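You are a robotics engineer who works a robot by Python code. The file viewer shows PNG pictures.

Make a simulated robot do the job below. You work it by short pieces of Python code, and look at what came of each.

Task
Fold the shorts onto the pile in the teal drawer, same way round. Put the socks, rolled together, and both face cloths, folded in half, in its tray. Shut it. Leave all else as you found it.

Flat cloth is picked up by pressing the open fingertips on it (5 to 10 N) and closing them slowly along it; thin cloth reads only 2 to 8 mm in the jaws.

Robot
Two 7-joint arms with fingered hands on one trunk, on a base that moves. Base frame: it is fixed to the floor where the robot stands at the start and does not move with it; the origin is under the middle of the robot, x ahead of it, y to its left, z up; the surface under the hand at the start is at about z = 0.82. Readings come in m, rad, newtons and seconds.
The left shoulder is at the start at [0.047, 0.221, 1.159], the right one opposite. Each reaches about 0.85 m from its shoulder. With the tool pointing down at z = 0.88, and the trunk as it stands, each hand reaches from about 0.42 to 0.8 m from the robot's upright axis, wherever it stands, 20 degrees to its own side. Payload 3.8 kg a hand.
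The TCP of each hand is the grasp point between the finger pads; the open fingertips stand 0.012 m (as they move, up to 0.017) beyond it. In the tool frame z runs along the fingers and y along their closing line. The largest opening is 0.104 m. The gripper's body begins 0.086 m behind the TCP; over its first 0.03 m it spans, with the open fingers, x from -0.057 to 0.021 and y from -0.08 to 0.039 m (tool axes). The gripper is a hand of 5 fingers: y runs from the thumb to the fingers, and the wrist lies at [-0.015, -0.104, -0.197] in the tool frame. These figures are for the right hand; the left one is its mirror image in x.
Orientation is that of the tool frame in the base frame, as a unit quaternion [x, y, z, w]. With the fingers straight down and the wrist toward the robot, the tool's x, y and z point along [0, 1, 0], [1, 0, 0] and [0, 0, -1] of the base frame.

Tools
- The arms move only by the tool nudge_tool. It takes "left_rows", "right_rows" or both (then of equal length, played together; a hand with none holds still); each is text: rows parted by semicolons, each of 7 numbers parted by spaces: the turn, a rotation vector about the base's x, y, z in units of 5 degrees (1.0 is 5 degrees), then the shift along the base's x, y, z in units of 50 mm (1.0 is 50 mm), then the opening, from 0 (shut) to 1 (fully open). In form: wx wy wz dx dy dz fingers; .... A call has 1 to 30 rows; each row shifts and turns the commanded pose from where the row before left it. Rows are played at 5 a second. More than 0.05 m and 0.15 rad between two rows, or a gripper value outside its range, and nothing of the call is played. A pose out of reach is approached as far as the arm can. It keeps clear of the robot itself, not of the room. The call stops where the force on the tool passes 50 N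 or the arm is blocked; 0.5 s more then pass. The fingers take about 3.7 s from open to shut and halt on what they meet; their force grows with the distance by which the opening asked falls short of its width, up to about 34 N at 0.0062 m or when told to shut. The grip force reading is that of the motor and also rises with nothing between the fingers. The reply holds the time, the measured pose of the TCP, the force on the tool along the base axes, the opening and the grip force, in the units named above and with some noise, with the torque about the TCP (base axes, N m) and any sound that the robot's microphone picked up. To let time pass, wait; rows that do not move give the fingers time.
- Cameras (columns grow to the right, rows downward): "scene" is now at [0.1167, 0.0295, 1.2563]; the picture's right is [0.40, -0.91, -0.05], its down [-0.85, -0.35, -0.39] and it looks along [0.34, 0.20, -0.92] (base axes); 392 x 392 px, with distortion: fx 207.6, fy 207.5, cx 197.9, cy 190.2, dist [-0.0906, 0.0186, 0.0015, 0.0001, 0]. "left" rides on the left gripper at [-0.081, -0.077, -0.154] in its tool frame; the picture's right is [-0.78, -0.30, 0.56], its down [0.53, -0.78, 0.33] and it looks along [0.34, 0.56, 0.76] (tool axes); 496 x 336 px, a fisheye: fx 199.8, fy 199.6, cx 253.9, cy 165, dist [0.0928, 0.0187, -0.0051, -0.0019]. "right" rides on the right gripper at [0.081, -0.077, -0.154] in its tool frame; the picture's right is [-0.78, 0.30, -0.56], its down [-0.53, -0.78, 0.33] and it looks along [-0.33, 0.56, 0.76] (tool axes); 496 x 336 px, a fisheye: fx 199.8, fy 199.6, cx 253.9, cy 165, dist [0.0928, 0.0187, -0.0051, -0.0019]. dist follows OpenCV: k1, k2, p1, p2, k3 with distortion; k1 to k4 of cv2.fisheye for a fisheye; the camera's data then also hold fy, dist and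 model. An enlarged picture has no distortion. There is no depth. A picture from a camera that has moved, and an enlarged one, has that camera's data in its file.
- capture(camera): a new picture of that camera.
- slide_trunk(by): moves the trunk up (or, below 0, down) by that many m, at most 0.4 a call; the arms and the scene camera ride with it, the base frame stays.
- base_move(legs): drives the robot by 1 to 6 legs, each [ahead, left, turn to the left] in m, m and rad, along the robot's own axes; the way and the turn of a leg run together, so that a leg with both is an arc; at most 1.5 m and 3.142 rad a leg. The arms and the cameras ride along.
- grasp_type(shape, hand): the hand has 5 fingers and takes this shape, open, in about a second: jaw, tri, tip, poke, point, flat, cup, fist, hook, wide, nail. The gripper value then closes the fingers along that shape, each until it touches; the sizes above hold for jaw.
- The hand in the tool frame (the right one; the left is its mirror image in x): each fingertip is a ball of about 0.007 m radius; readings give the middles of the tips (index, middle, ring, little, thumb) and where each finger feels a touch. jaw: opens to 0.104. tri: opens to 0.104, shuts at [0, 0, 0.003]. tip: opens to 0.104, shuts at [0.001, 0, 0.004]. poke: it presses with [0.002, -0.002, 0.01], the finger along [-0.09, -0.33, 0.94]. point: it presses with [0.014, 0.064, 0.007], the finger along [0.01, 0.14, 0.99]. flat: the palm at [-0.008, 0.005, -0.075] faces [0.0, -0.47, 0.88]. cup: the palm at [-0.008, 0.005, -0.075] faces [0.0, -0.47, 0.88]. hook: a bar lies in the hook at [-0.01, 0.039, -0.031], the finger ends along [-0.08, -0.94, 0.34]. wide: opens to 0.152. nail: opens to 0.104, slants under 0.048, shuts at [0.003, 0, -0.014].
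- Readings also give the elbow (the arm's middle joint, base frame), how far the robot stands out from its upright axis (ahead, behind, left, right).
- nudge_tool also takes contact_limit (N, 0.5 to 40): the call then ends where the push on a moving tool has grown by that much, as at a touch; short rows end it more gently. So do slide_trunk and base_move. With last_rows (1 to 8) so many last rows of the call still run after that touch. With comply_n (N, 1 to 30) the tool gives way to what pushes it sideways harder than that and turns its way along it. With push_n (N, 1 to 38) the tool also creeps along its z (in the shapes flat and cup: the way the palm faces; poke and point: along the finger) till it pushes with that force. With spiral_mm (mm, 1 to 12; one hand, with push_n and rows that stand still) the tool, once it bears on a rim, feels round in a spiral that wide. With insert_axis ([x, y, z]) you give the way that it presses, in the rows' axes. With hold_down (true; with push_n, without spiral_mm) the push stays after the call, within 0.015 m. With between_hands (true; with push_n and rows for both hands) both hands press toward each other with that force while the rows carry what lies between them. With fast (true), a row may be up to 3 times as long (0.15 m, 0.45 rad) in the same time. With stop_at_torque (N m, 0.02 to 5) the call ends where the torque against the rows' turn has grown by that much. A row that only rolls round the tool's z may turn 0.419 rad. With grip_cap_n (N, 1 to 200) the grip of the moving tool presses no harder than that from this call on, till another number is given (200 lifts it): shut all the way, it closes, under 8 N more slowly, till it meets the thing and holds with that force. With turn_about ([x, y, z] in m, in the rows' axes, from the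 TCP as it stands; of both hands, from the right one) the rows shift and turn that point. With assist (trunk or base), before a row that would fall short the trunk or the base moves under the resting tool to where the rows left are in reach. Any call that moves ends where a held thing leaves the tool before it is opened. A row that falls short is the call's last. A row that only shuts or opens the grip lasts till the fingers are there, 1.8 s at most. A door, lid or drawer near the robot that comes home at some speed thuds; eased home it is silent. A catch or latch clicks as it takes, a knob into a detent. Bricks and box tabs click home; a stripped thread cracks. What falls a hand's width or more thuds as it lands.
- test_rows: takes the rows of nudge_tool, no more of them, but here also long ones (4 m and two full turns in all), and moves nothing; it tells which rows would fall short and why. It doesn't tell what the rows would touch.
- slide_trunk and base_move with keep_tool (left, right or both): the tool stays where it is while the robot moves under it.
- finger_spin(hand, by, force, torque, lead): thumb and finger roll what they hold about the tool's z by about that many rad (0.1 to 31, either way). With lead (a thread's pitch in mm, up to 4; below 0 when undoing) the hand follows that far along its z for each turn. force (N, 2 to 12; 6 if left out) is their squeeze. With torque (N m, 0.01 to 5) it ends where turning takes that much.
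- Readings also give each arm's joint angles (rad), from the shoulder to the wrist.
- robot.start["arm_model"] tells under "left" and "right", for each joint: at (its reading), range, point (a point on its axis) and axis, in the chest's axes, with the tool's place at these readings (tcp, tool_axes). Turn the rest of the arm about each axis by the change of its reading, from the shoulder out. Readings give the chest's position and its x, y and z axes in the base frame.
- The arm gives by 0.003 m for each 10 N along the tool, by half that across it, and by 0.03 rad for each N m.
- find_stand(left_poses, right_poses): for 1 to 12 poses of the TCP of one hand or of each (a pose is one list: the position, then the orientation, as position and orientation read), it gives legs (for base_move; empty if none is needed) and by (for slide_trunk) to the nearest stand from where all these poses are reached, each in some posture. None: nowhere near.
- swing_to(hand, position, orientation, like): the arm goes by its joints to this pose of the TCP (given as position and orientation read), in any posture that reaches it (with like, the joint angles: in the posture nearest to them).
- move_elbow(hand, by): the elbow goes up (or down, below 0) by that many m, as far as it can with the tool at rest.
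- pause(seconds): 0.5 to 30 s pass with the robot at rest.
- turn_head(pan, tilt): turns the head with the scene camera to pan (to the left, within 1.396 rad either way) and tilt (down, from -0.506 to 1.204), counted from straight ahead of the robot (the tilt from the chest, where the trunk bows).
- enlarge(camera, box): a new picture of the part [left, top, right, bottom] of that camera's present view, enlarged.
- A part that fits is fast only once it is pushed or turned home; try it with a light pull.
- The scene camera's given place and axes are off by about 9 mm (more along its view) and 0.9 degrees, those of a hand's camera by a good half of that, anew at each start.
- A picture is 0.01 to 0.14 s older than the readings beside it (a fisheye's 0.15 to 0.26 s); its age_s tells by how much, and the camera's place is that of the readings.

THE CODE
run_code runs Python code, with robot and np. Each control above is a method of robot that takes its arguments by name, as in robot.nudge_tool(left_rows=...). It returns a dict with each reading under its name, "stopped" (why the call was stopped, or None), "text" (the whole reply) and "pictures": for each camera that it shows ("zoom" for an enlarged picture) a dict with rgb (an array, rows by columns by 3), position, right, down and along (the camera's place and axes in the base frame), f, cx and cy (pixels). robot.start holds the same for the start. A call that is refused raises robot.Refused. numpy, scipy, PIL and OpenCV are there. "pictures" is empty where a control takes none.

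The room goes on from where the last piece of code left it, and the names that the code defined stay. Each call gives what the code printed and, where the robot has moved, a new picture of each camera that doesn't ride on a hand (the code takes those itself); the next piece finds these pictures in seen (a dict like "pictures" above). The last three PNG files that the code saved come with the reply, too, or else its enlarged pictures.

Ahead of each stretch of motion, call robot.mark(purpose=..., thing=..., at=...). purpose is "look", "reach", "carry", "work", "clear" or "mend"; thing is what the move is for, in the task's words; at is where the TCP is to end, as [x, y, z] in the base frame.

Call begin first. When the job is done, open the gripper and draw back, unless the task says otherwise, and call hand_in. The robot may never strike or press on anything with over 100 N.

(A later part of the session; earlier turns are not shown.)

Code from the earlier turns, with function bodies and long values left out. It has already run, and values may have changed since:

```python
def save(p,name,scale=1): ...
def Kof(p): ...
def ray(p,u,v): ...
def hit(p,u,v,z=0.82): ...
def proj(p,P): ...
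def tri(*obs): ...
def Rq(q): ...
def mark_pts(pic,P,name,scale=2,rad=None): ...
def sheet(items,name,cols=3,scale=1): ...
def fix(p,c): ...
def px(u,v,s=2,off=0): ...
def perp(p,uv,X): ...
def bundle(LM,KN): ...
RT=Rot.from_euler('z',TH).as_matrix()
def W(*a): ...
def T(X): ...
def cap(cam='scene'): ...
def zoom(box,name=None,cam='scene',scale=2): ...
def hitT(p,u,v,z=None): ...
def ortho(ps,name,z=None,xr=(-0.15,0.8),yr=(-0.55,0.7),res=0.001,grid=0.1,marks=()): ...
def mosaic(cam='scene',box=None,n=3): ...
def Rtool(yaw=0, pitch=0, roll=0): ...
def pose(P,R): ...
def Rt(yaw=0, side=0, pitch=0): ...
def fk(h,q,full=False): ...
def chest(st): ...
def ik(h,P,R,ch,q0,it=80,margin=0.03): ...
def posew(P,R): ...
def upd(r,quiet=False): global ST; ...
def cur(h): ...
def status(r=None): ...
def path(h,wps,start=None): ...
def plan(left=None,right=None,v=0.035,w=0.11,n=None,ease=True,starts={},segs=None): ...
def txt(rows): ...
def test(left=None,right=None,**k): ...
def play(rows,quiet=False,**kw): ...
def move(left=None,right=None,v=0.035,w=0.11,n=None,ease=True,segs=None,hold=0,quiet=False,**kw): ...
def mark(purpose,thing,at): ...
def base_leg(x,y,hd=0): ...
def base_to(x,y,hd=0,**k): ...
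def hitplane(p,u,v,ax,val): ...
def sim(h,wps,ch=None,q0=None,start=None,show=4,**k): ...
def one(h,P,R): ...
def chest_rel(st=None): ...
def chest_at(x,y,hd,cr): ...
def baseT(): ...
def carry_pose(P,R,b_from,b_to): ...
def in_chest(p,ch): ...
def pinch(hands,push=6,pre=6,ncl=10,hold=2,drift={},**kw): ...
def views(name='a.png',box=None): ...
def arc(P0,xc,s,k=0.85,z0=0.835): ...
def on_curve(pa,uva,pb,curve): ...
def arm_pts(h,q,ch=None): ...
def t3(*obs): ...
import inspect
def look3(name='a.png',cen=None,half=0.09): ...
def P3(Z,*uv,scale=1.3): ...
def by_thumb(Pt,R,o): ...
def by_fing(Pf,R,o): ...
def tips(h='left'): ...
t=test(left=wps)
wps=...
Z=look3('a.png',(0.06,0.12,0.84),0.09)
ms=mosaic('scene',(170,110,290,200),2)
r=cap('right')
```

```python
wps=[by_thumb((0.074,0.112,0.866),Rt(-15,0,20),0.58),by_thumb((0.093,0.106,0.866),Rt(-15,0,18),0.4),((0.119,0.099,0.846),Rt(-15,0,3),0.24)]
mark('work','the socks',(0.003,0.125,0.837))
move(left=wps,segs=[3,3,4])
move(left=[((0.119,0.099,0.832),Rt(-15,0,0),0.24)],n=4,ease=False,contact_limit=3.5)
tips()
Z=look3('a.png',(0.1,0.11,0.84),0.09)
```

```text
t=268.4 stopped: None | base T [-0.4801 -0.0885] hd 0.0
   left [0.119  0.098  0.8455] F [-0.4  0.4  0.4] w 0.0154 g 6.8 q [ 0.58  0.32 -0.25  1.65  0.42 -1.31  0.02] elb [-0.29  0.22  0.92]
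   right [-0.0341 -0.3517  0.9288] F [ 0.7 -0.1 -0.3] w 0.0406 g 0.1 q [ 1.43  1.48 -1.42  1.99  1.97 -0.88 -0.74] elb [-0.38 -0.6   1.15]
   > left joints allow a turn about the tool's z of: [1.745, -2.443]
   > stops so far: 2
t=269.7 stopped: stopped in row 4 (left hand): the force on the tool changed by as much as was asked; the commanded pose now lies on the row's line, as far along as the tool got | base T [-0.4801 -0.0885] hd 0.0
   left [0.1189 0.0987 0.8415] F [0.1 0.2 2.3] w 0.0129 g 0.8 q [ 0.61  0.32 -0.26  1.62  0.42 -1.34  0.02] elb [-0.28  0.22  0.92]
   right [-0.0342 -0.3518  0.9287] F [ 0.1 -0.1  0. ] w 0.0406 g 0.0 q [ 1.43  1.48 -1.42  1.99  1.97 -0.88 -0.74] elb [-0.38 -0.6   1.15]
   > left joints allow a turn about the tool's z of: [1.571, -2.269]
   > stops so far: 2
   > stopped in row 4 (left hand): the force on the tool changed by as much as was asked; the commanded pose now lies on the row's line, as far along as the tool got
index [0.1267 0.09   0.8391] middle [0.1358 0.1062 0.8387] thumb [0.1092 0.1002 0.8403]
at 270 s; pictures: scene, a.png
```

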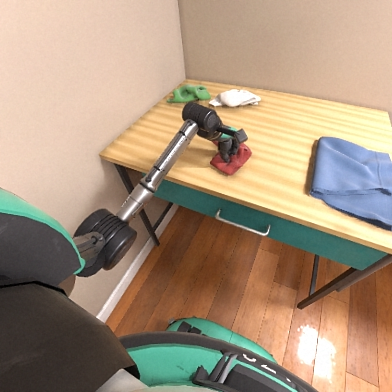

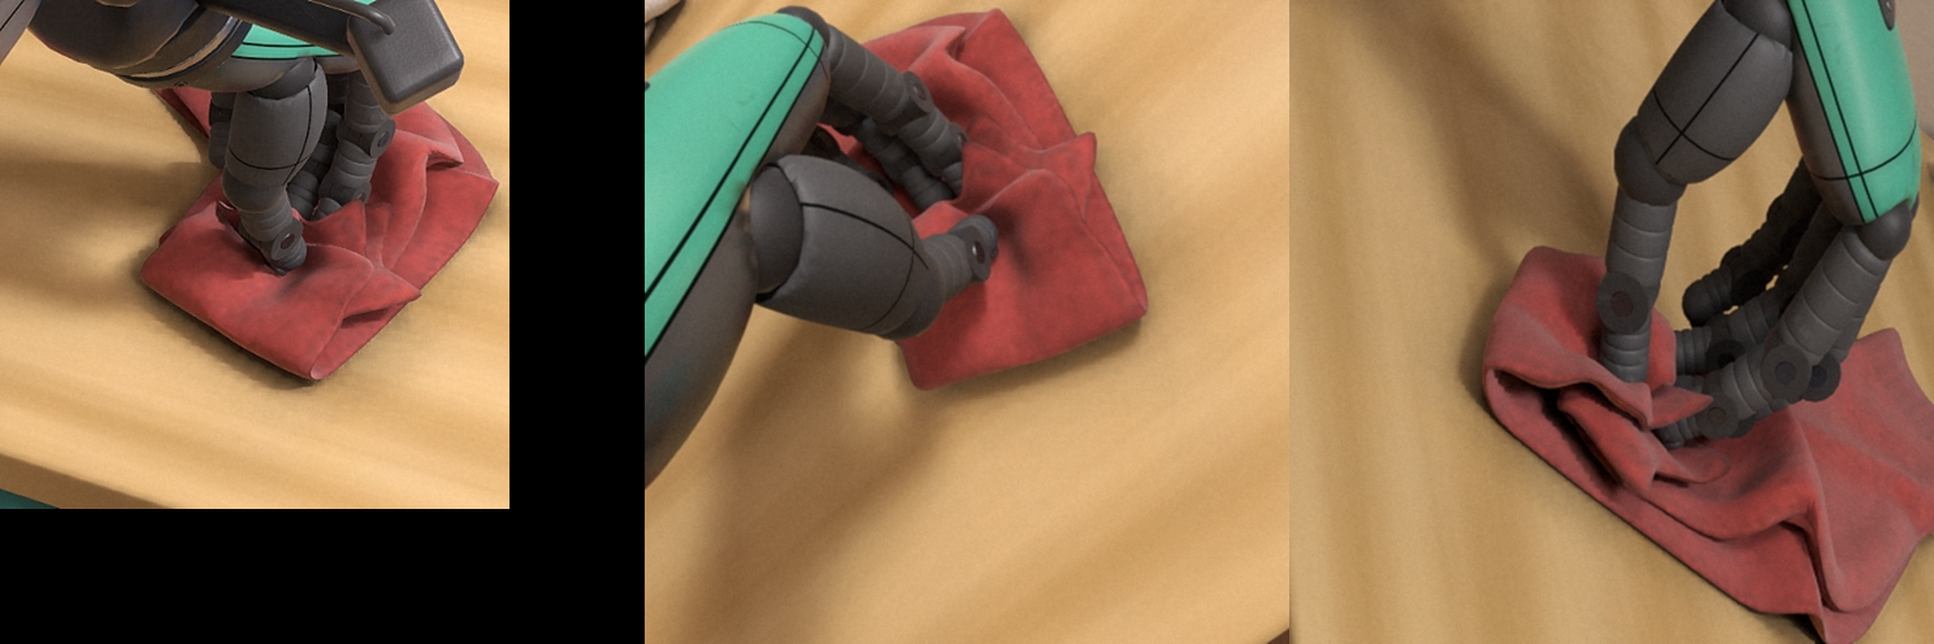

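```python
wps=[((0.112,0.101,0.839),Rt(-14),0.24),((0.006,0.135,0.839),Rt(0),0.24)]
move(left=wps,segs=[1.5,9])
tips()
Z=look3('a.png',(0.01,0.13,0.83),0.1)
ms=mosaic('scene',(170,100,290,210),2); ortho(ms,'b.png',z=0.825,xr=(-0.1,0.4),yr=(-0.05,0.35),res=0.0005,grid=0.05)
```

```text
t=272.5 stopped: None | base T [-0.4801 -0.0885] hd 0.0
   left [0.0065 0.1348 0.84  ] F [0.4 0.1 4.1] w 0.0134 g 0.5 q [ 0.24  0.39 -0.14  2.1   0.26 -1.5   0.31] elb [-0.38  0.24  0.89]
   right [-0.0344 -0.3519  0.9288] F [0.4 0.3 0.1] w 0.0406 g 0.1 q [ 1.43  1.48 -1.42  1.99  1.97 -0.88 -0.74] elb [-0.38 -0.6   1.15]
   > left joints allow a turn about the tool's z of: [3.665, -1.571]
   > stops so far: 2
index [0.0162 0.1285 0.8373] middle [0.0208 0.1465 0.8369] thumb [-0.0033  0.1338  0.8391]
at 272 s; pictures: scene, a.png, b.png
```

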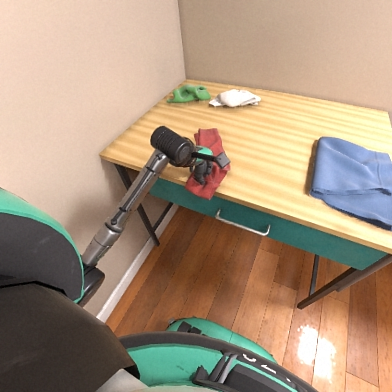

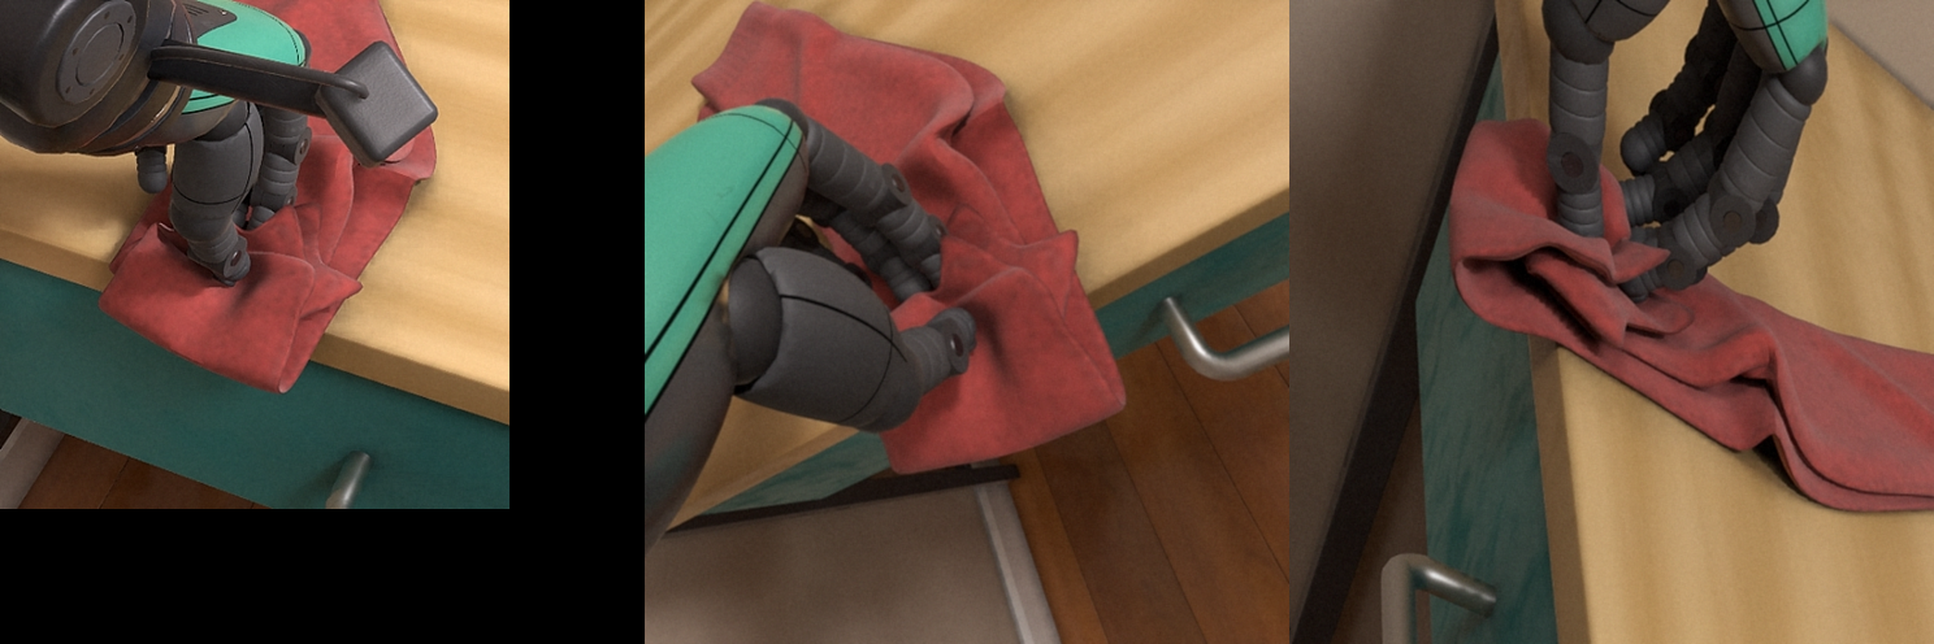

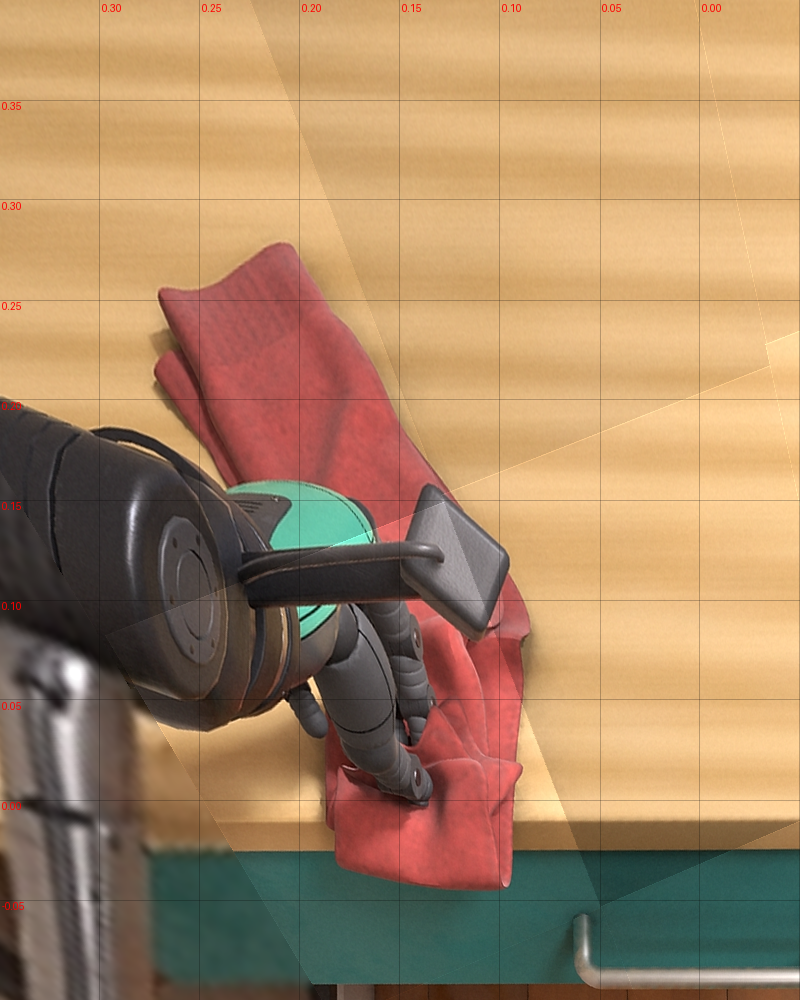

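```python
wps=[((0.012,0.135,0.875),Rt(0,0,5),0.35),((-0.022,0.135,0.887),Rt(0,0,35),0.75),by_thumb((-0.078,0.135,0.80),Rt(0,0,68),1.0),by_thumb((-0.055,0.135,0.772),Rt(0,0,82),1.0),by_thumb((-0.021,0.135,0.778),Rt(0,0,85),1.0)]
t=test(left=wps,segs=[3,5.5,5.5,3,2.5])
if 'every row' in t['text']:
    mark('reach','the socks',wps[-1][0])
    move(left=wps,segs=[3,5.5,5.5,3,2.5])
tips()
Z=look3('a.png',(0.0,0.13,0.83),0.1)
```

```text
21 rows: every row is in reach
left fingertips at the last pose, as now bent (base frame): [[0.3, 0.3, 0.846], [0.299, 0.316, 0.85], [0.293, 0.333, 0.844], [0.28, 0.346, 0.847], [0.296, 0.304, 0.826]]
t=277.2 stopped: None | base T [-0.4801 -0.0885] hd 0.0
   left [-0.0182  0.1351  0.836 ] F [-0.8  0.5 -0.8] w 0.1030 g 0.1 q [-0.28  0.07 -0.    1.66  0.07  0.88 -0.01] elb [-0.53  0.15  0.88]
   right [-0.0342 -0.3517  0.9287] F [ 0.4  0.4 -0.1] w 0.0406 g 0.1 q [ 1.43  1.48 -1.42  1.99  1.97 -0.88 -0.74] elb [-0.38 -0.6   1.15]
   > left joints allow a turn about the tool's z of: [5.061, -0.349]
   > stops so far: 2
index [-0.0091  0.1281  0.8899] middle [-0.0091  0.1457  0.8942] thumb [-0.0212  0.135   0.7773]
at 277 s; pictures: scene, a.png
```

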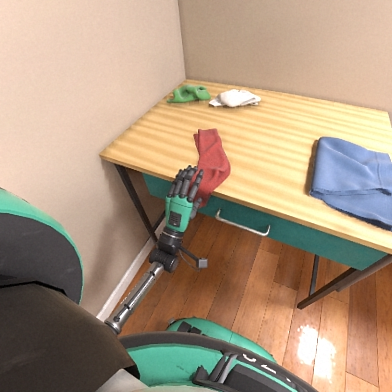

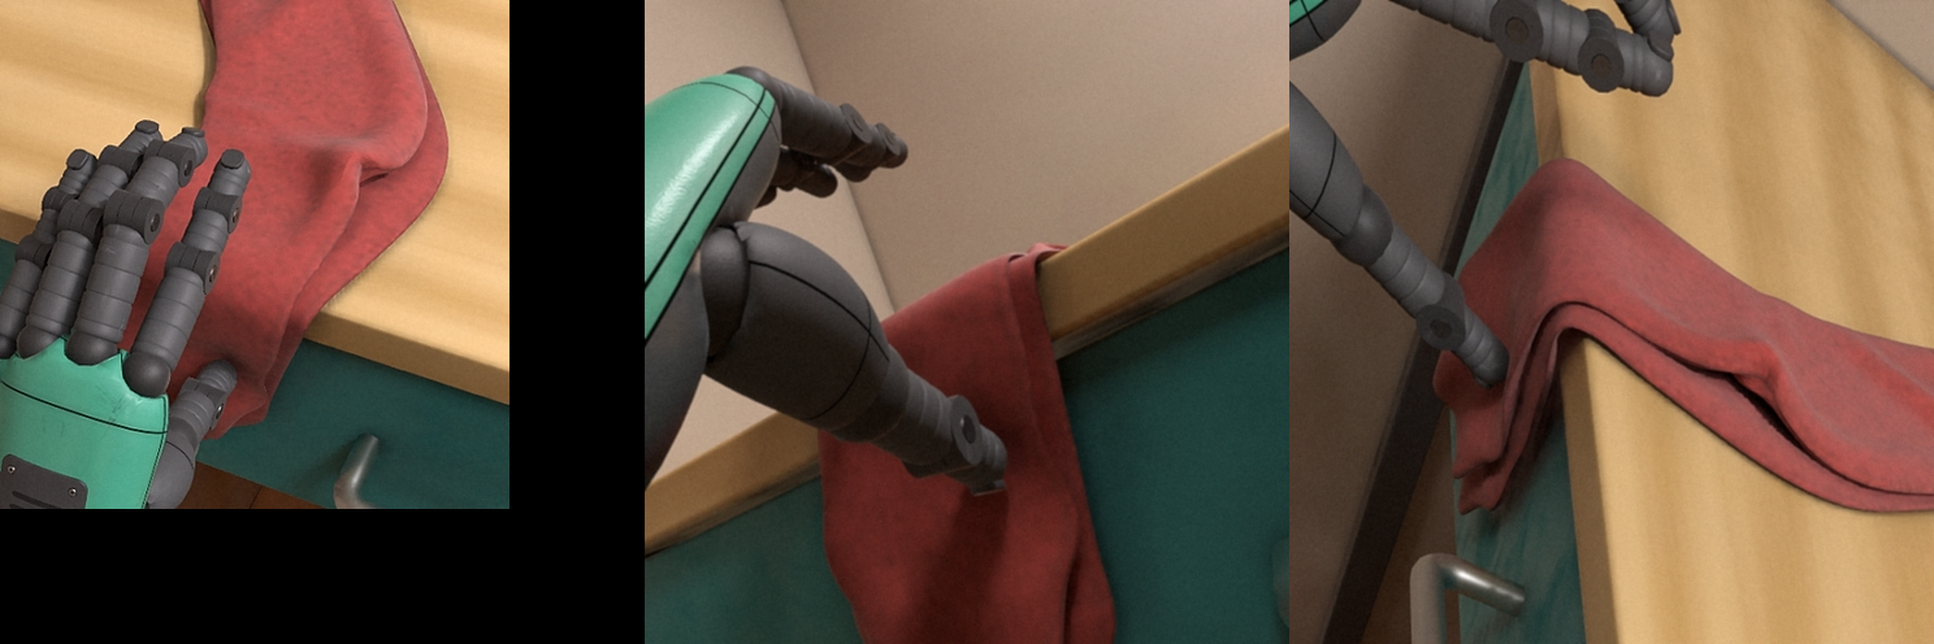

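```python
Z=look3('a.png',(-0.01,0.13,0.76),0.11)
ms=mosaic('scene',(170,100,290,220),2); ortho(ms,'b.png',z=0.825,xr=(-0.1,0.4),yr=(-0.05,0.35),res=0.0005,grid=0.05)
for yaw,pit in[(75,35),(60,35),(90,30)]:
    wps=[((-0.02,-0.15,0.93),Rt(yaw,0,20),0.2),((0.04,0.02,0.89),Rt(yaw,0,pit),0),((0.04,0.10,0.84),Rt(yaw,0,pit),0)]
    sim('right',wps,show=8); 
```

```text
0 [-0.0342 -0.3517  0.9287] e 0.000 [ 1.43  1.48 -1.42  1.99  1.97 -0.88 -0.74] elb [-0.38 -0.6   1.15]
8 [-0.0087 -0.1089  0.9269] e 0.000 [ 1.35  0.95 -1.44  1.9   1.95 -0.55 -0.73] elb [-0.25 -0.53  1.1 ]
16 [0.04 0.1  0.84] e 0.000 [ 1.1   0.25 -1.37  1.27  2.01 -0.35 -1.08] elb [-0.19 -0.35  1.  ]
0 [-0.0342 -0.3517  0.9287] e 0.000 [ 1.43  1.48 -1.42  1.99  1.97 -0.88 -0.74] elb [-0.38 -0.6   1.15]
8 [-0.0087 -0.1089  0.9269] e 0.000 [ 1.38  1.01 -1.51  2.07  1.26 -0.42  0.07] elb [-0.26 -0.54  1.11]
16 [0.04 0.1  0.84] e 0.000 [ 1.01  0.28 -1.35  1.46  0.63 -0.26  0.3 ] elb [-0.21 -0.36  0.98]
0 [-0.0342 -0.3517  0.9287] e 0.000 [ 1.43  1.48 -1.42  1.99  1.97 -0.88 -0.74] elb [-0.38 -0.6   1.15]
8 [-0.0087 -0.1089  0.9269] e 0.000 [ 1.35  0.84 -1.39  1.71  2.2  -0.84 -1.09] elb [-0.23 -0.51  1.09]
16 [0.04 0.1  0.84] e 0.000 [ 1.2   0.12 -1.37  0.98  2.23 -0.72 -1.35] elb [-0.18 -0.31  1.03]
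at 277 s; pictures: a.png, b.png
```

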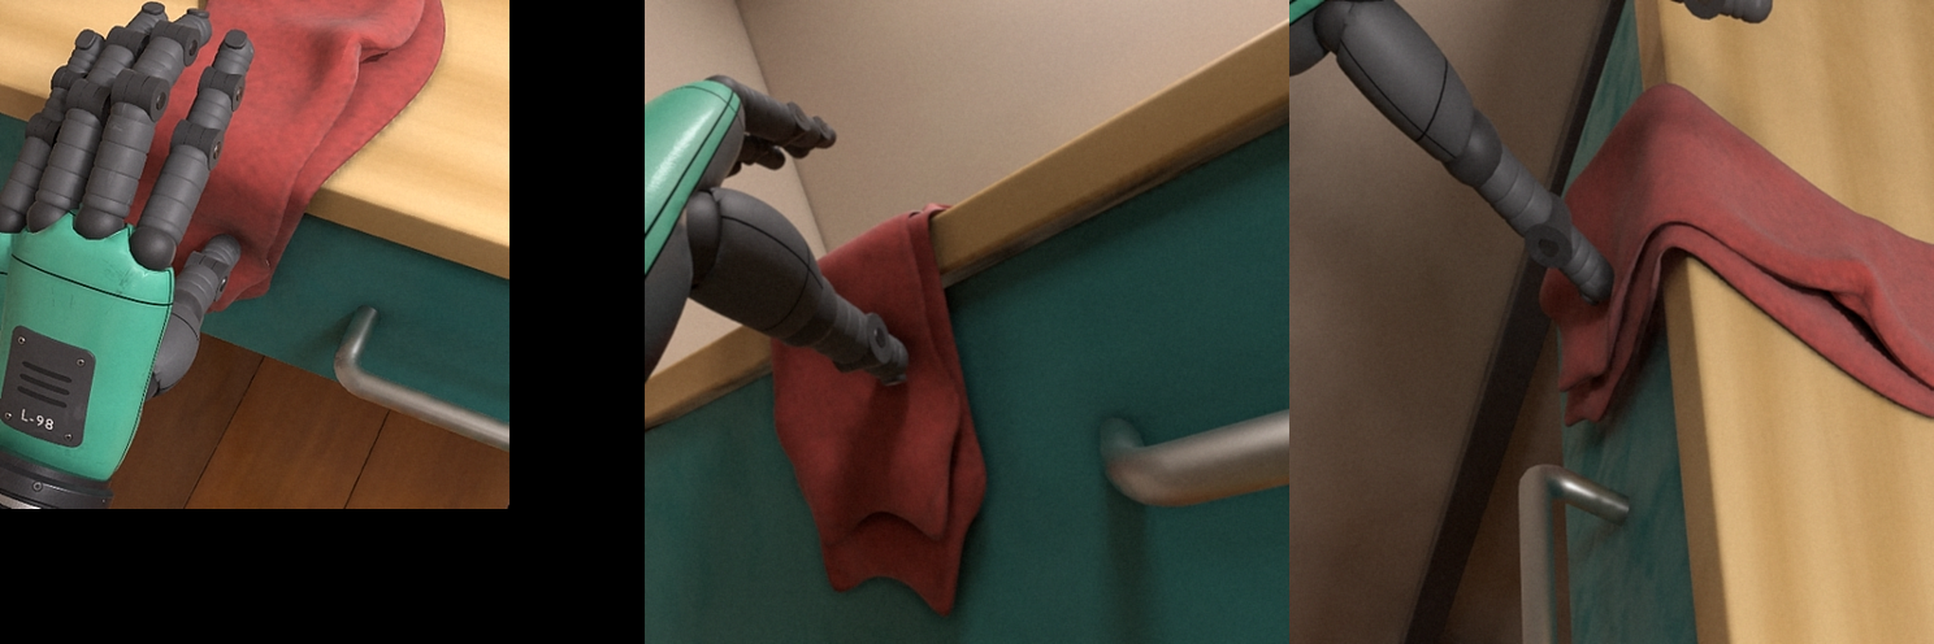

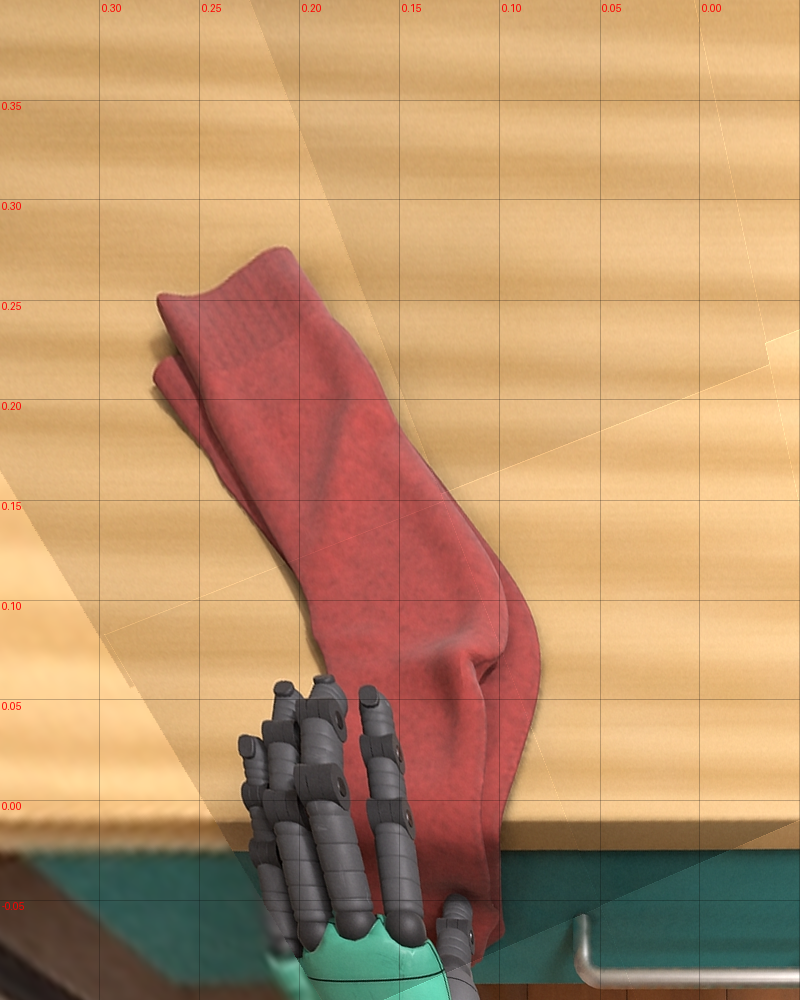

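```python
print('low R',P3(Z,(946,613),(1567,424)))
print('up R',P3(Z,(940,540),(1562,389)))
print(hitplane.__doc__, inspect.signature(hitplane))
for u,v in[(946,613),(838,590),(940,540),(832,545)]:
    p=Z[1]; uu,vv=u/1.3-496,v/1.3
    d=p['along']+p['right']*(uu-p['cx'])/p['f']+p['down']*(vv-p['cy'])/p['f']; o=T(p['position']); d=RT.T@d
    print(o+d*(-0.015-o[0])/d[0])
wps=[((-0.02,-0.15,0.93),Rt(55,0,20),0.2),((0.09,0.11,0.875),Rt(45,0,30),0),((0.10,0.135,0.836),Rt(45,0,30),0),((0.18,0.15,0.836),Rt(45,0,35),0)]
sim('right',wps,show=4); t=test(right=wps)
```

```text
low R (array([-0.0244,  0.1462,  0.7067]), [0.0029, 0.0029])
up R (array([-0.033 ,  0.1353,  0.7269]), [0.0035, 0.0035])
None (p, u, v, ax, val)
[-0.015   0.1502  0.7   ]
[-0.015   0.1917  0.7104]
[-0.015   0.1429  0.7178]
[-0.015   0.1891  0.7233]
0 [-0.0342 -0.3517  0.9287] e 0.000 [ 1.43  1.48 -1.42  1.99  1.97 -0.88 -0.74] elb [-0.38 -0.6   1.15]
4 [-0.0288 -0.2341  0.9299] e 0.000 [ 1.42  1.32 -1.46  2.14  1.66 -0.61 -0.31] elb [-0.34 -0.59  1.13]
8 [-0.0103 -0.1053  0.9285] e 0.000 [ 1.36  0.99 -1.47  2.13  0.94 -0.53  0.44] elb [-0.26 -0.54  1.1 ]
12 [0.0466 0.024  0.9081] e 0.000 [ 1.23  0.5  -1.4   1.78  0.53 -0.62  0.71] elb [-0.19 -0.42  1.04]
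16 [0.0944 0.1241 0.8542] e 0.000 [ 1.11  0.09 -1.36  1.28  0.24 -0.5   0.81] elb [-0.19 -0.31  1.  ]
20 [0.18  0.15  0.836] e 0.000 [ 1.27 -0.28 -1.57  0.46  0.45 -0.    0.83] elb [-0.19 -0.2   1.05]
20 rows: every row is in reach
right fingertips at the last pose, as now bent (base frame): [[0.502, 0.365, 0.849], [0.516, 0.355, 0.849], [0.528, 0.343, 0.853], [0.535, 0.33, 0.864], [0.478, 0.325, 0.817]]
at 277 s; pictures: scene
```

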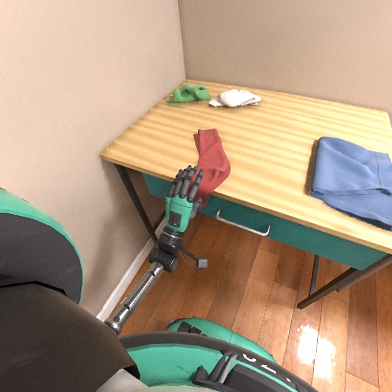

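```python
RL=Rt(0,0,85)
wr=[((-0.02,-0.15,0.93),Rt(55,0,20),0.2),((0.085,0.10,0.885),Rt(48,0,27),0),((0.10,0.14,0.846),Rt(48,0,27),0)]
wl=[by_thumb((-0.028,0.14,0.77),RL,1.0),by_thumb((-0.03,0.15,0.757),RL,0.9),by_thumb((-0.03,0.15,0.757),RL,0.9)]
t=test(left=wl,right=wr)
if 'every row' in t['text']:
    mark('mend','the socks',(0.176,0.143,0.833))
    move(left=wl,right=wr)
    r=move(right=[((0.10,0.14,0.828),None,0)],n=5,ease=False,contact_limit=3)
    z=cur('right')[0][2]
    if r['stopped']: move(right=[((0.175,0.142,z-0.0012),Rt(48,0,29),0)],v=0.014)
tips('right')
Z=look3('a.png',(-0.01,0.15,0.80),0.1)
```

```text
17 rows: every row is in reach
left fingertips at the last pose, as now bent (base frame): [[0.294, 0.314, 0.865], [0.293, 0.331, 0.87], [0.288, 0.347, 0.871], [0.266, 0.36, 0.87], [0.282, 0.319, 0.753]]
right fingertips at the last pose, as now bent (base frame): [[0.424, 0.348, 0.856], [0.438, 0.339, 0.856], [0.45, 0.327, 0.859], [0.46, 0.316, 0.871], [0.399, 0.303, 0.831]]
t=281.2 stopped: None | base T [-0.4801 -0.0885] hd 0.0
   left [-0.0271  0.1504  0.811 ] F [-0.7  0.4 -0.8] w 0.0958 g 0.0 q [-0.26  0.23 -0.12  1.57  0.3   0.99 -0.13] elb [-0.52  0.2   0.89]
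   right [0.0996 0.1408 0.846 ] F [0.3 0.1 0.1] w 0.0000 g 2.9 q [ 1.18  0.02 -1.42  1.14  0.46 -0.44  0.66] elb [-0.18 -0.29  1.02]
   > left joints allow a turn about the tool's z of: [5.061, -0.873]
   > right joints allow a turn about the tool's z of: [1.047, -0.175]
   > stops so far: 2
t=282.9 stopped: stopped in row 5 (right hand): the force on the tool changed by as much as was asked; the commanded pose now lies on the row's line, as far along as the tool got | base T [-0.4801 -0.0885] hd 0.0
   left [-0.0273  0.1504  0.8111] F [-0.5  0.4 -0.3] w 0.0958 g 0.1 q [-0.26  0.23 -0.12  1.57  0.3   0.99 -0.13] elb [-0.52  0.2   0.89]
   right [0.0994 0.1401 0.8319] F [-0.1  0.2  1.5] w 0.0000 g 34.2 q [ 1.16  0.01 -1.41  1.11  0.43 -0.41  0.66] elb [-0.18 -0.28  1.01]
   > right joints allow a turn about the tool's z of: [0.873, -0.175]
   > stops so far: 2
   > stopped in row 5 (right hand): the force on the tool changed by as much as was asked; the commanded pose now lies on the row's line, as far along as the tool got
t=285.3 stopped: None | base T [-0.4801 -0.0885] hd 0.0
   left [-0.0274  0.1502  0.8113] F [-0.3  0.4 -0.4] w 0.0958 g 0.0 q [-0.26  0.23 -0.12  1.57  0.3   0.99 -0.13] elb [-0.52  0.2   0.89]
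   right [0.1758 0.1408 0.8308] F [-0.3 -0.4  2.1] w 0.0000 g 33.7 q [ 1.28 -0.28 -1.46  0.45  1.63 -0.17 -0.48] elb [-0.19 -0.2   1.05]
   > right joints allow a turn about the tool's z of: [0.0, 0.0]
   > stops so far: 2
index [0.1699 0.1437 0.8279] middle [0.188  0.1373 0.8292] thumb [0.1801 0.142  0.8327]
at 285 s; pictures: scene, a.png
```

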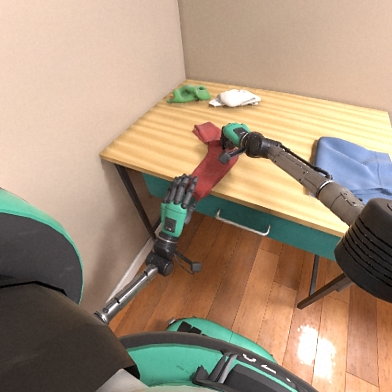

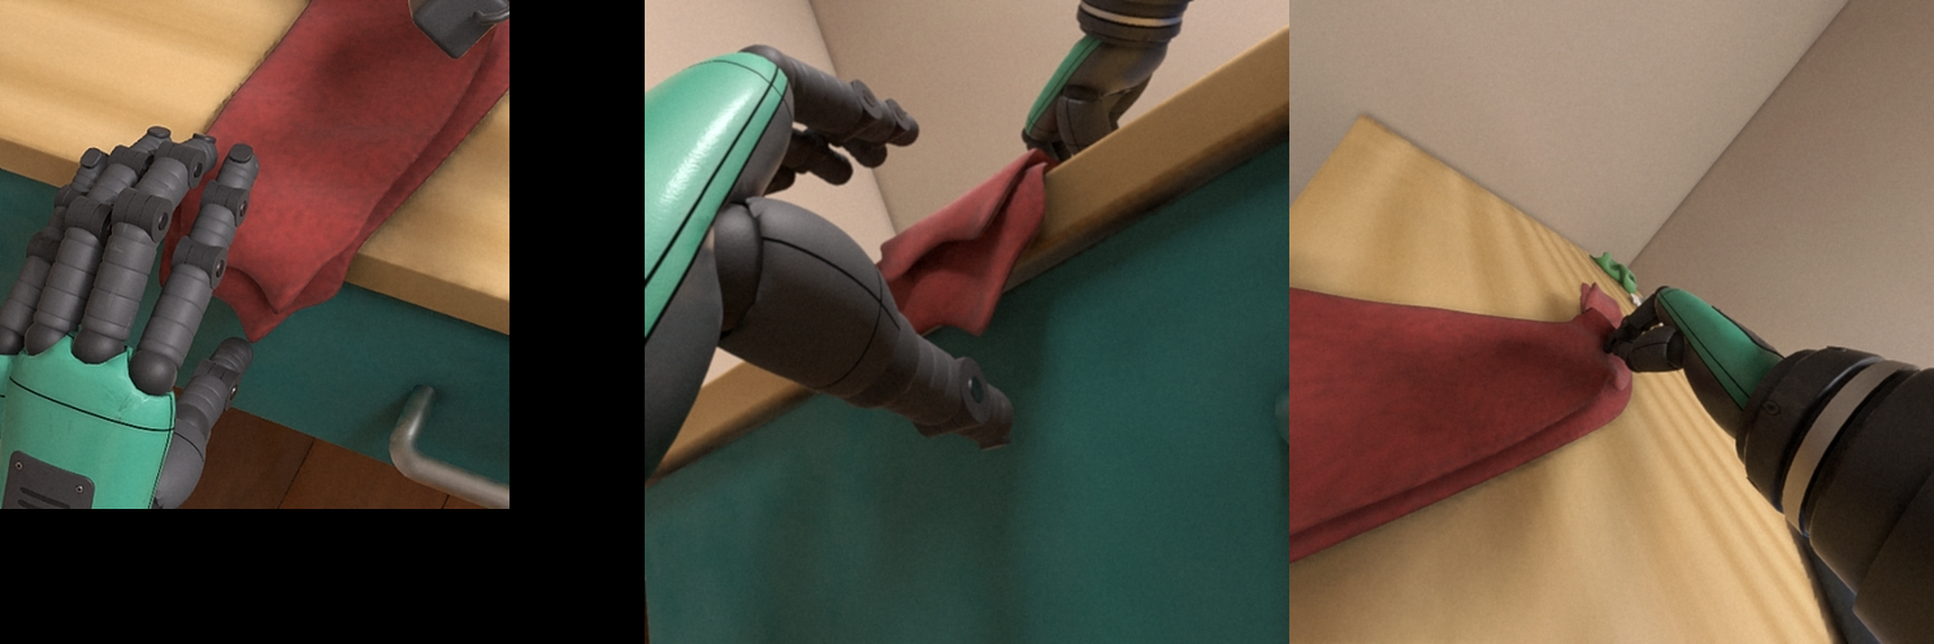

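```python
lowR=P3(Z,(252,340),(979,334)); print(lowR, P3(Z,(279,313),(975,238)))
y=float(lowR[0][1])+0.004
RR=Rt(85,0,35)
wl=[by_thumb((-0.011,y,0.762),RL,0.85),by_thumb((-0.012,y,0.778),RL,0.7),by_thumb((-0.020,y+0.002,0.794),RL,0.55),by_thumb((-0.020,y+0.004,0.82),Rt(-5,0,80),0.36),by_thumb((-0.014,y+0.004,0.831),Rt(-10,0,74),0.2)]
wr=[((0.172,0.135,0.86),Rt(50,0,29),0),((0.15,0.105,0.88),Rt(56,0,30),0),((0.115,0.07,0.885),Rt(66,0,32),0),((0.075,0.04,0.885),Rt(78,0,34),0),((0.06,0.03,0.885),RR,0)]
t=test(left=wl,right=wr,segs=[3,2.5,2.5,3,3])
if 'every row' in t['text']:
    mark('reach','the socks',wl[-1][0])
    move(left=wl,right=wr,segs=[3,2.5,2.5,3,3])
tips()
Z=look3('a.png',(0.0,0.15,0.83),0.1)
ms=mosaic('scene',(170,100,290,220),2); ortho(ms,'b.png',z=0.825,xr=(-0.1,0.4),yr=(-0.05,0.35),res=0.0005,grid=0.05)
```

```text
(array([-0.0314,  0.1415,  0.7767]), [0.0018, 0.0018]) (array([-0.0332,  0.1283,  0.8033]), [0.0008, 0.0008])
16 rows: every row is in reach
left fingertips at the last pose, as now bent (base frame): [[0.32, 0.312, 0.9], [0.321, 0.329, 0.9], [0.319, 0.345, 0.901], [0.303, 0.362, 0.906], [0.29, 0.32, 0.796]]
right fingertips at the last pose, as now bent (base frame): [[0.38, 0.208, 0.881], [0.397, 0.215, 0.883], [0.414, 0.211, 0.884], [0.429, 0.205, 0.895], [0.388, 0.213, 0.887]]
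t=291.0 stopped: None | base T [-0.4801 -0.0885] hd 0.0
   left [-0.011   0.1495  0.8488] F [-0.5  0.4 -0.6] w 0.0224 g 10.5 q [-0.34  0.42 -0.08  1.85  0.36  0.61 -0.02] elb [-0.53  0.25  0.91]
   right [0.0601 0.0304 0.8841] F [ 0.5  0.1 -0.4] w 0.0000 g 3.6 q [ 1.08  0.33 -1.12  1.22  2.07 -0.78 -1.24] elb [-0.2  -0.38  1.01]
   > left joints allow a turn about the tool's z of: [1.92, -0.873]
   > right joints allow a turn about the tool's z of: [0.349, -0.873]
   > stops so far: 2
index [-0.0056  0.1417  0.8626] middle [-0.0017  0.159   0.8639] thumb [-0.0135  0.1483  0.8339]
at 292 s; pictures: scene, a.png, b.png
```

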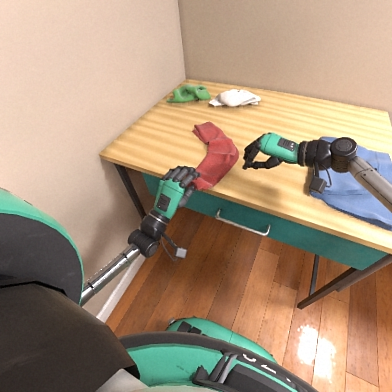

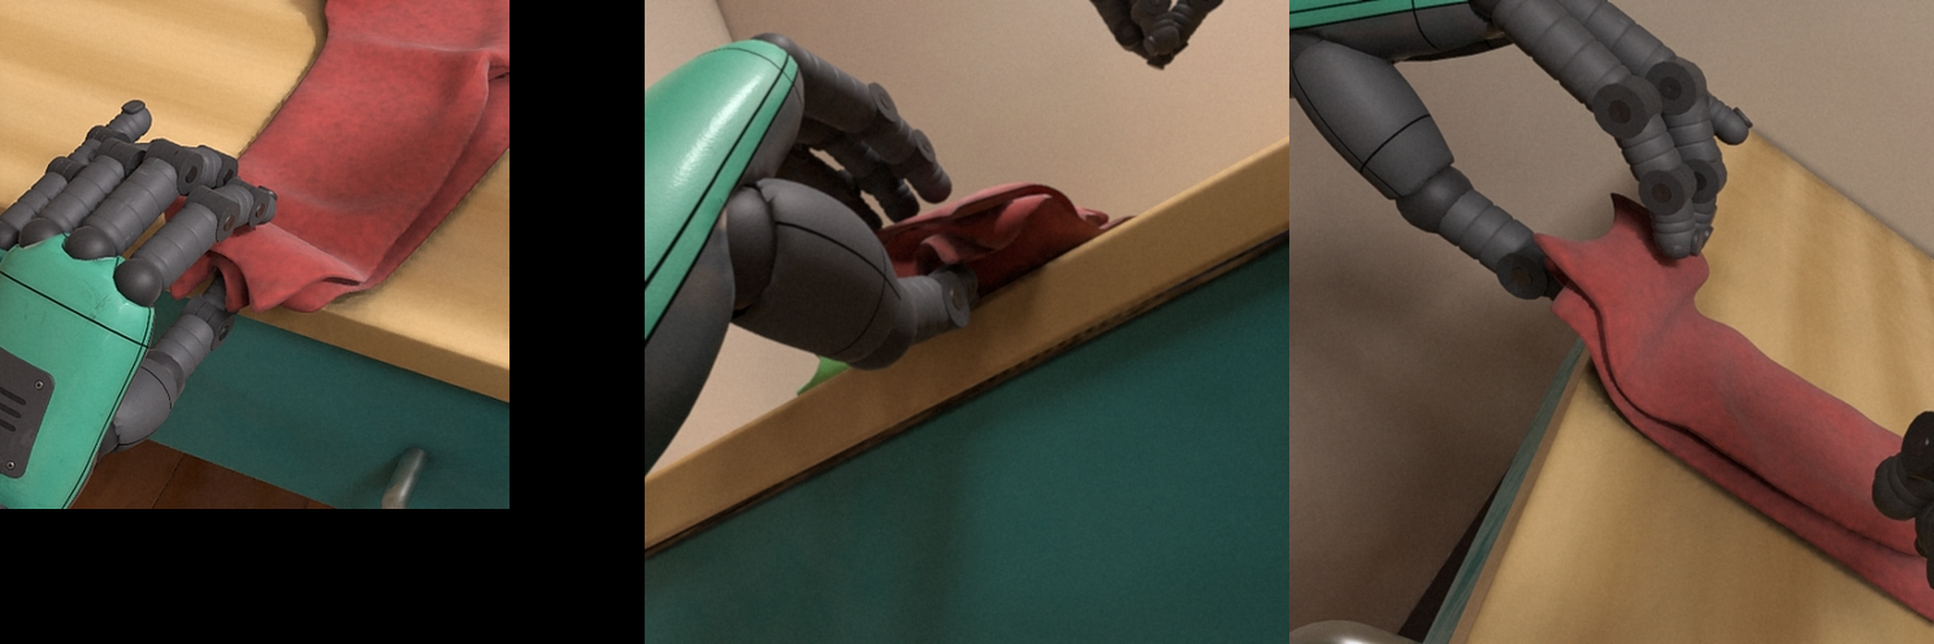

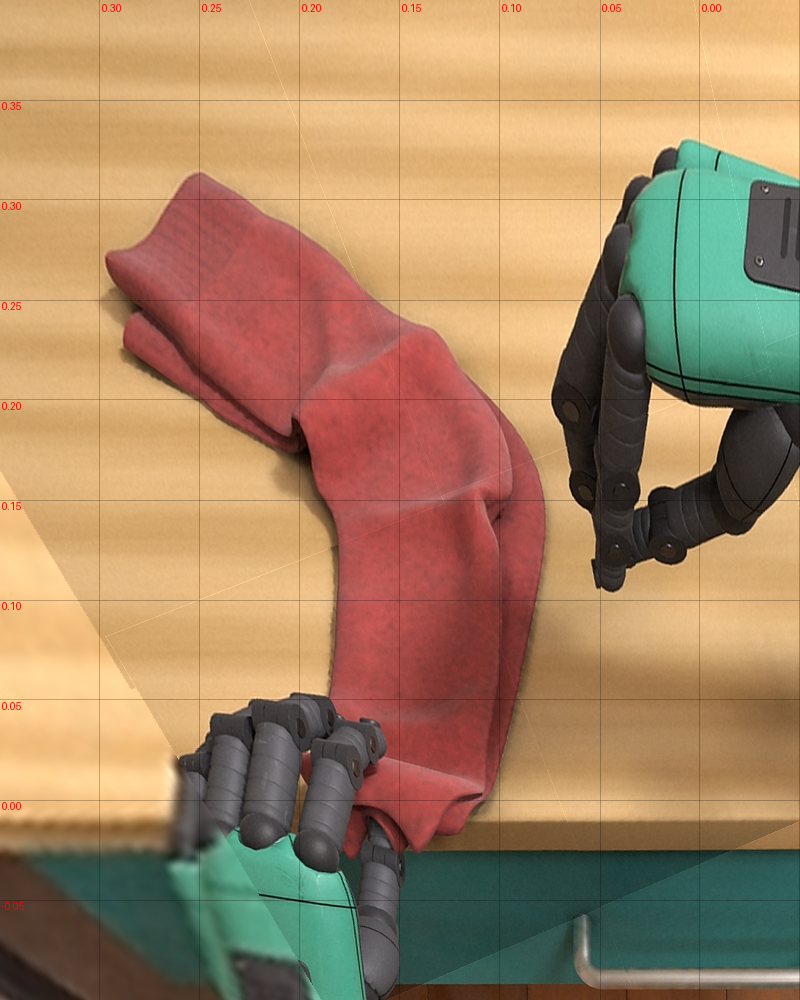

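```python
move(left=[((-0.007,0.149,0.847),Rt(-8,0,68),0)],n=4,ease=False,hold=2)
tips()
Z=look3('a.png',(-0.005,0.15,0.845),0.055)
```

```text
t=293.3 stopped: None | base T [-0.4801 -0.0885] hd 0.0
   left [-0.0073  0.1488  0.8477] F [-0.4  0.2 -0.7] w 0.0000 g 27.1 q [-0.37  0.38 -0.04  1.94  0.38  0.43 -0.07] elb [-0.54  0.24  0.91]
   right [0.0601 0.0302 0.8841] F [ 0.3  0.2 -0.3] w 0.0000 g 2.6 q [ 1.08  0.33 -1.12  1.22  2.07 -0.78 -1.24] elb [-0.2  -0.38  1.01]
   > left joints allow a turn about the tool's z of: [1.745, -0.524]
   > stops so far: 2
index [-0.002   0.1418  0.8498] middle [0.0006 0.1588 0.8495] thumb [-0.0076  0.1485  0.8352]
at 293 s; pictures: scene, a.png
```

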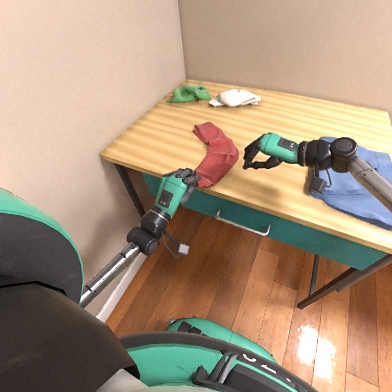

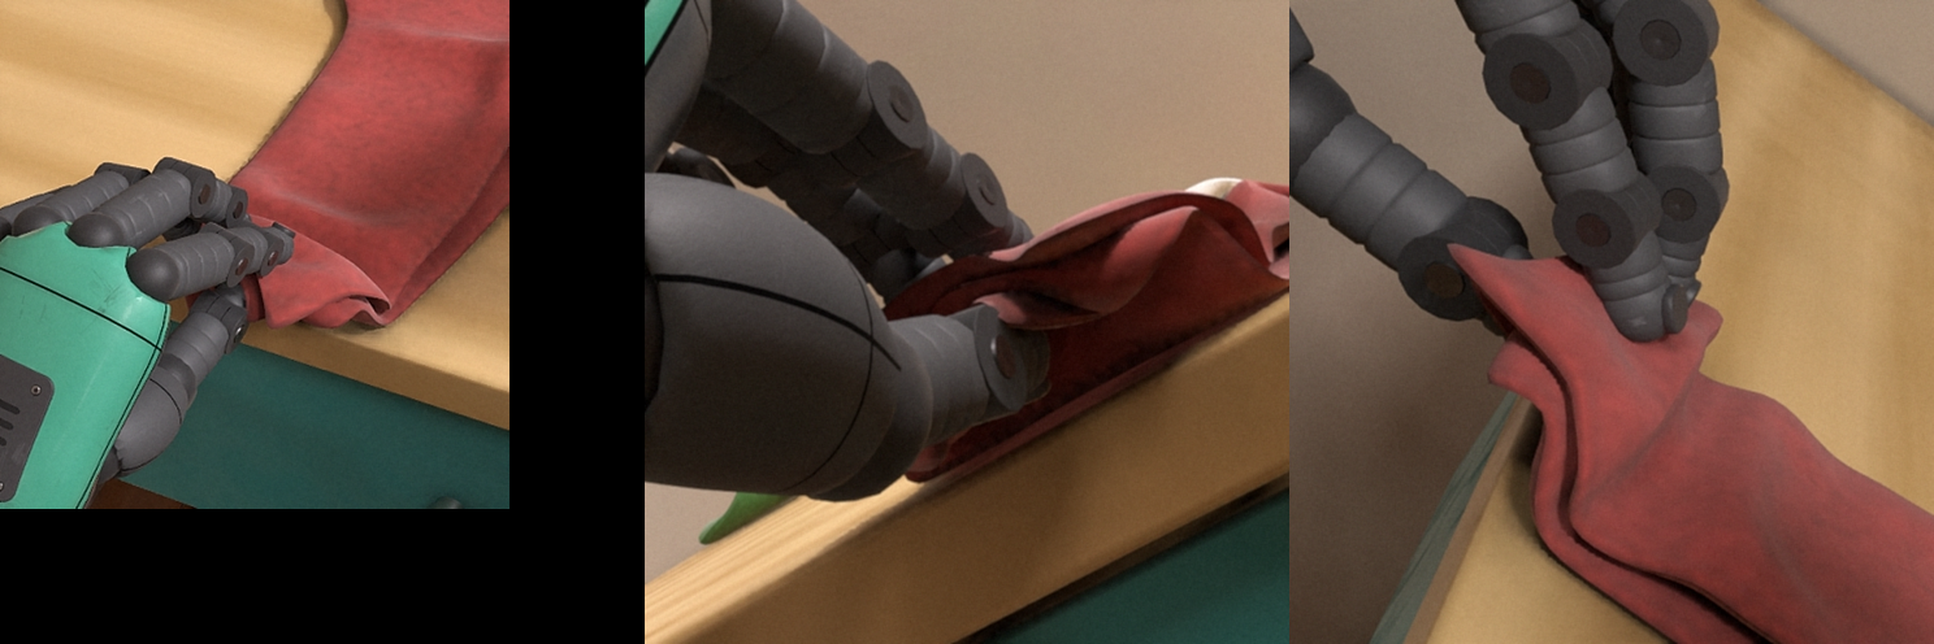

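```python
mark('work','the socks',(0.015,0.148,0.853))
wps=[((-0.066,0.152,0.856),Rt(-5,0,52),0),((-0.045,0.151,0.877),Rt(-4,0,15),0),((-0.012,0.149,0.873),Rt(-3,0,-18),0),((0.015,0.148,0.853),Rt(-3,0,-36),0)]
wr=[((0.05,0.035,0.885),RR,0),((0.035,0.04,0.882),RR,0),((0.018,0.05,0.878),RR,0),((0.005,0.07,0.872),RR,0)]
q,w=sim('left',wps,show=4)
t=test(left=wps,right=wr)
if 'every row' in t['text']:
    move(left=wps,right=wr)
tips()
Z=look3('a.png',(0.01,0.145,0.84),0.075)
```

```text
0 [-0.0073  0.1488  0.8477] e 0.000 [-0.37  0.38 -0.04  1.94  0.38  0.43 -0.07] elb [-0.54  0.24  0.91]
4 [-0.0655  0.152   0.8586] e 0.000 [-0.62  0.22  0.13  2.35  0.4  -0.13 -0.16] elb [-0.61  0.2   0.93]
8 [-0.0519  0.1513  0.8747] e 0.000 [-0.3   0.14  0.16  2.48  0.28 -0.99 -0.06] elb [-0.53  0.18  0.88]
12 [-0.0325  0.1502  0.8762] e 0.000 [ 0.15  0.22  0.06  2.28  0.25 -1.65  0.05] elb [-0.4   0.2   0.88]
16 [-0.0053  0.1487  0.87  ] e 0.000 [ 0.55  0.32 -0.12  1.86  0.38 -1.97  0.17] elb [-0.3   0.22  0.92]
19 [0.015 0.148 0.853] e 0.000 [ 0.78  0.43 -0.36  1.51  0.6  -1.98  0.27] elb [-0.25  0.24  0.96]
19 rows: every row is in reach
left fingertips at the last pose, as now bent (base frame): [[0.33, 0.316, 0.845], [0.328, 0.332, 0.846], [0.326, 0.348, 0.853], [0.334, 0.365, 0.862], [0.318, 0.321, 0.856]]
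right fingertips at the last pose, as now bent (base frame): [[0.317, 0.247, 0.87], [0.338, 0.249, 0.87], [0.354, 0.247, 0.874], [0.37, 0.241, 0.885], [0.329, 0.242, 0.872]]
t=297.6 stopped: None | base T [-0.4801 -0.0885] hd 0.0
   left [0.0157 0.1478 0.853 ] F [-0.7  0.4  0.5] w 0.0000 g 33.6 q [ 0.76  0.36 -0.29  1.51  0.51 -2.01  0.22] elb [-0.25  0.23  0.95]
   right [0.0043 0.0705 0.8719] F [ 0.2  0.2 -0.2] w 0.0000 g 3.2 q [ 1.05  0.36 -1.23  1.42  1.98 -0.59 -1.1 ] elb [-0.2  -0.39  1.  ]
   > left joints allow a turn about the tool's z of: [1.571, -1.92]
   > right joints allow a turn about the tool's z of: [0.175, -2.094]
   > stops so far: 2
index [0.0172 0.1407 0.846 ] middle [0.017  0.1564 0.8481] thumb [0.007  0.1472 0.855 ]
at 298 s; pictures: scene, a.png
```

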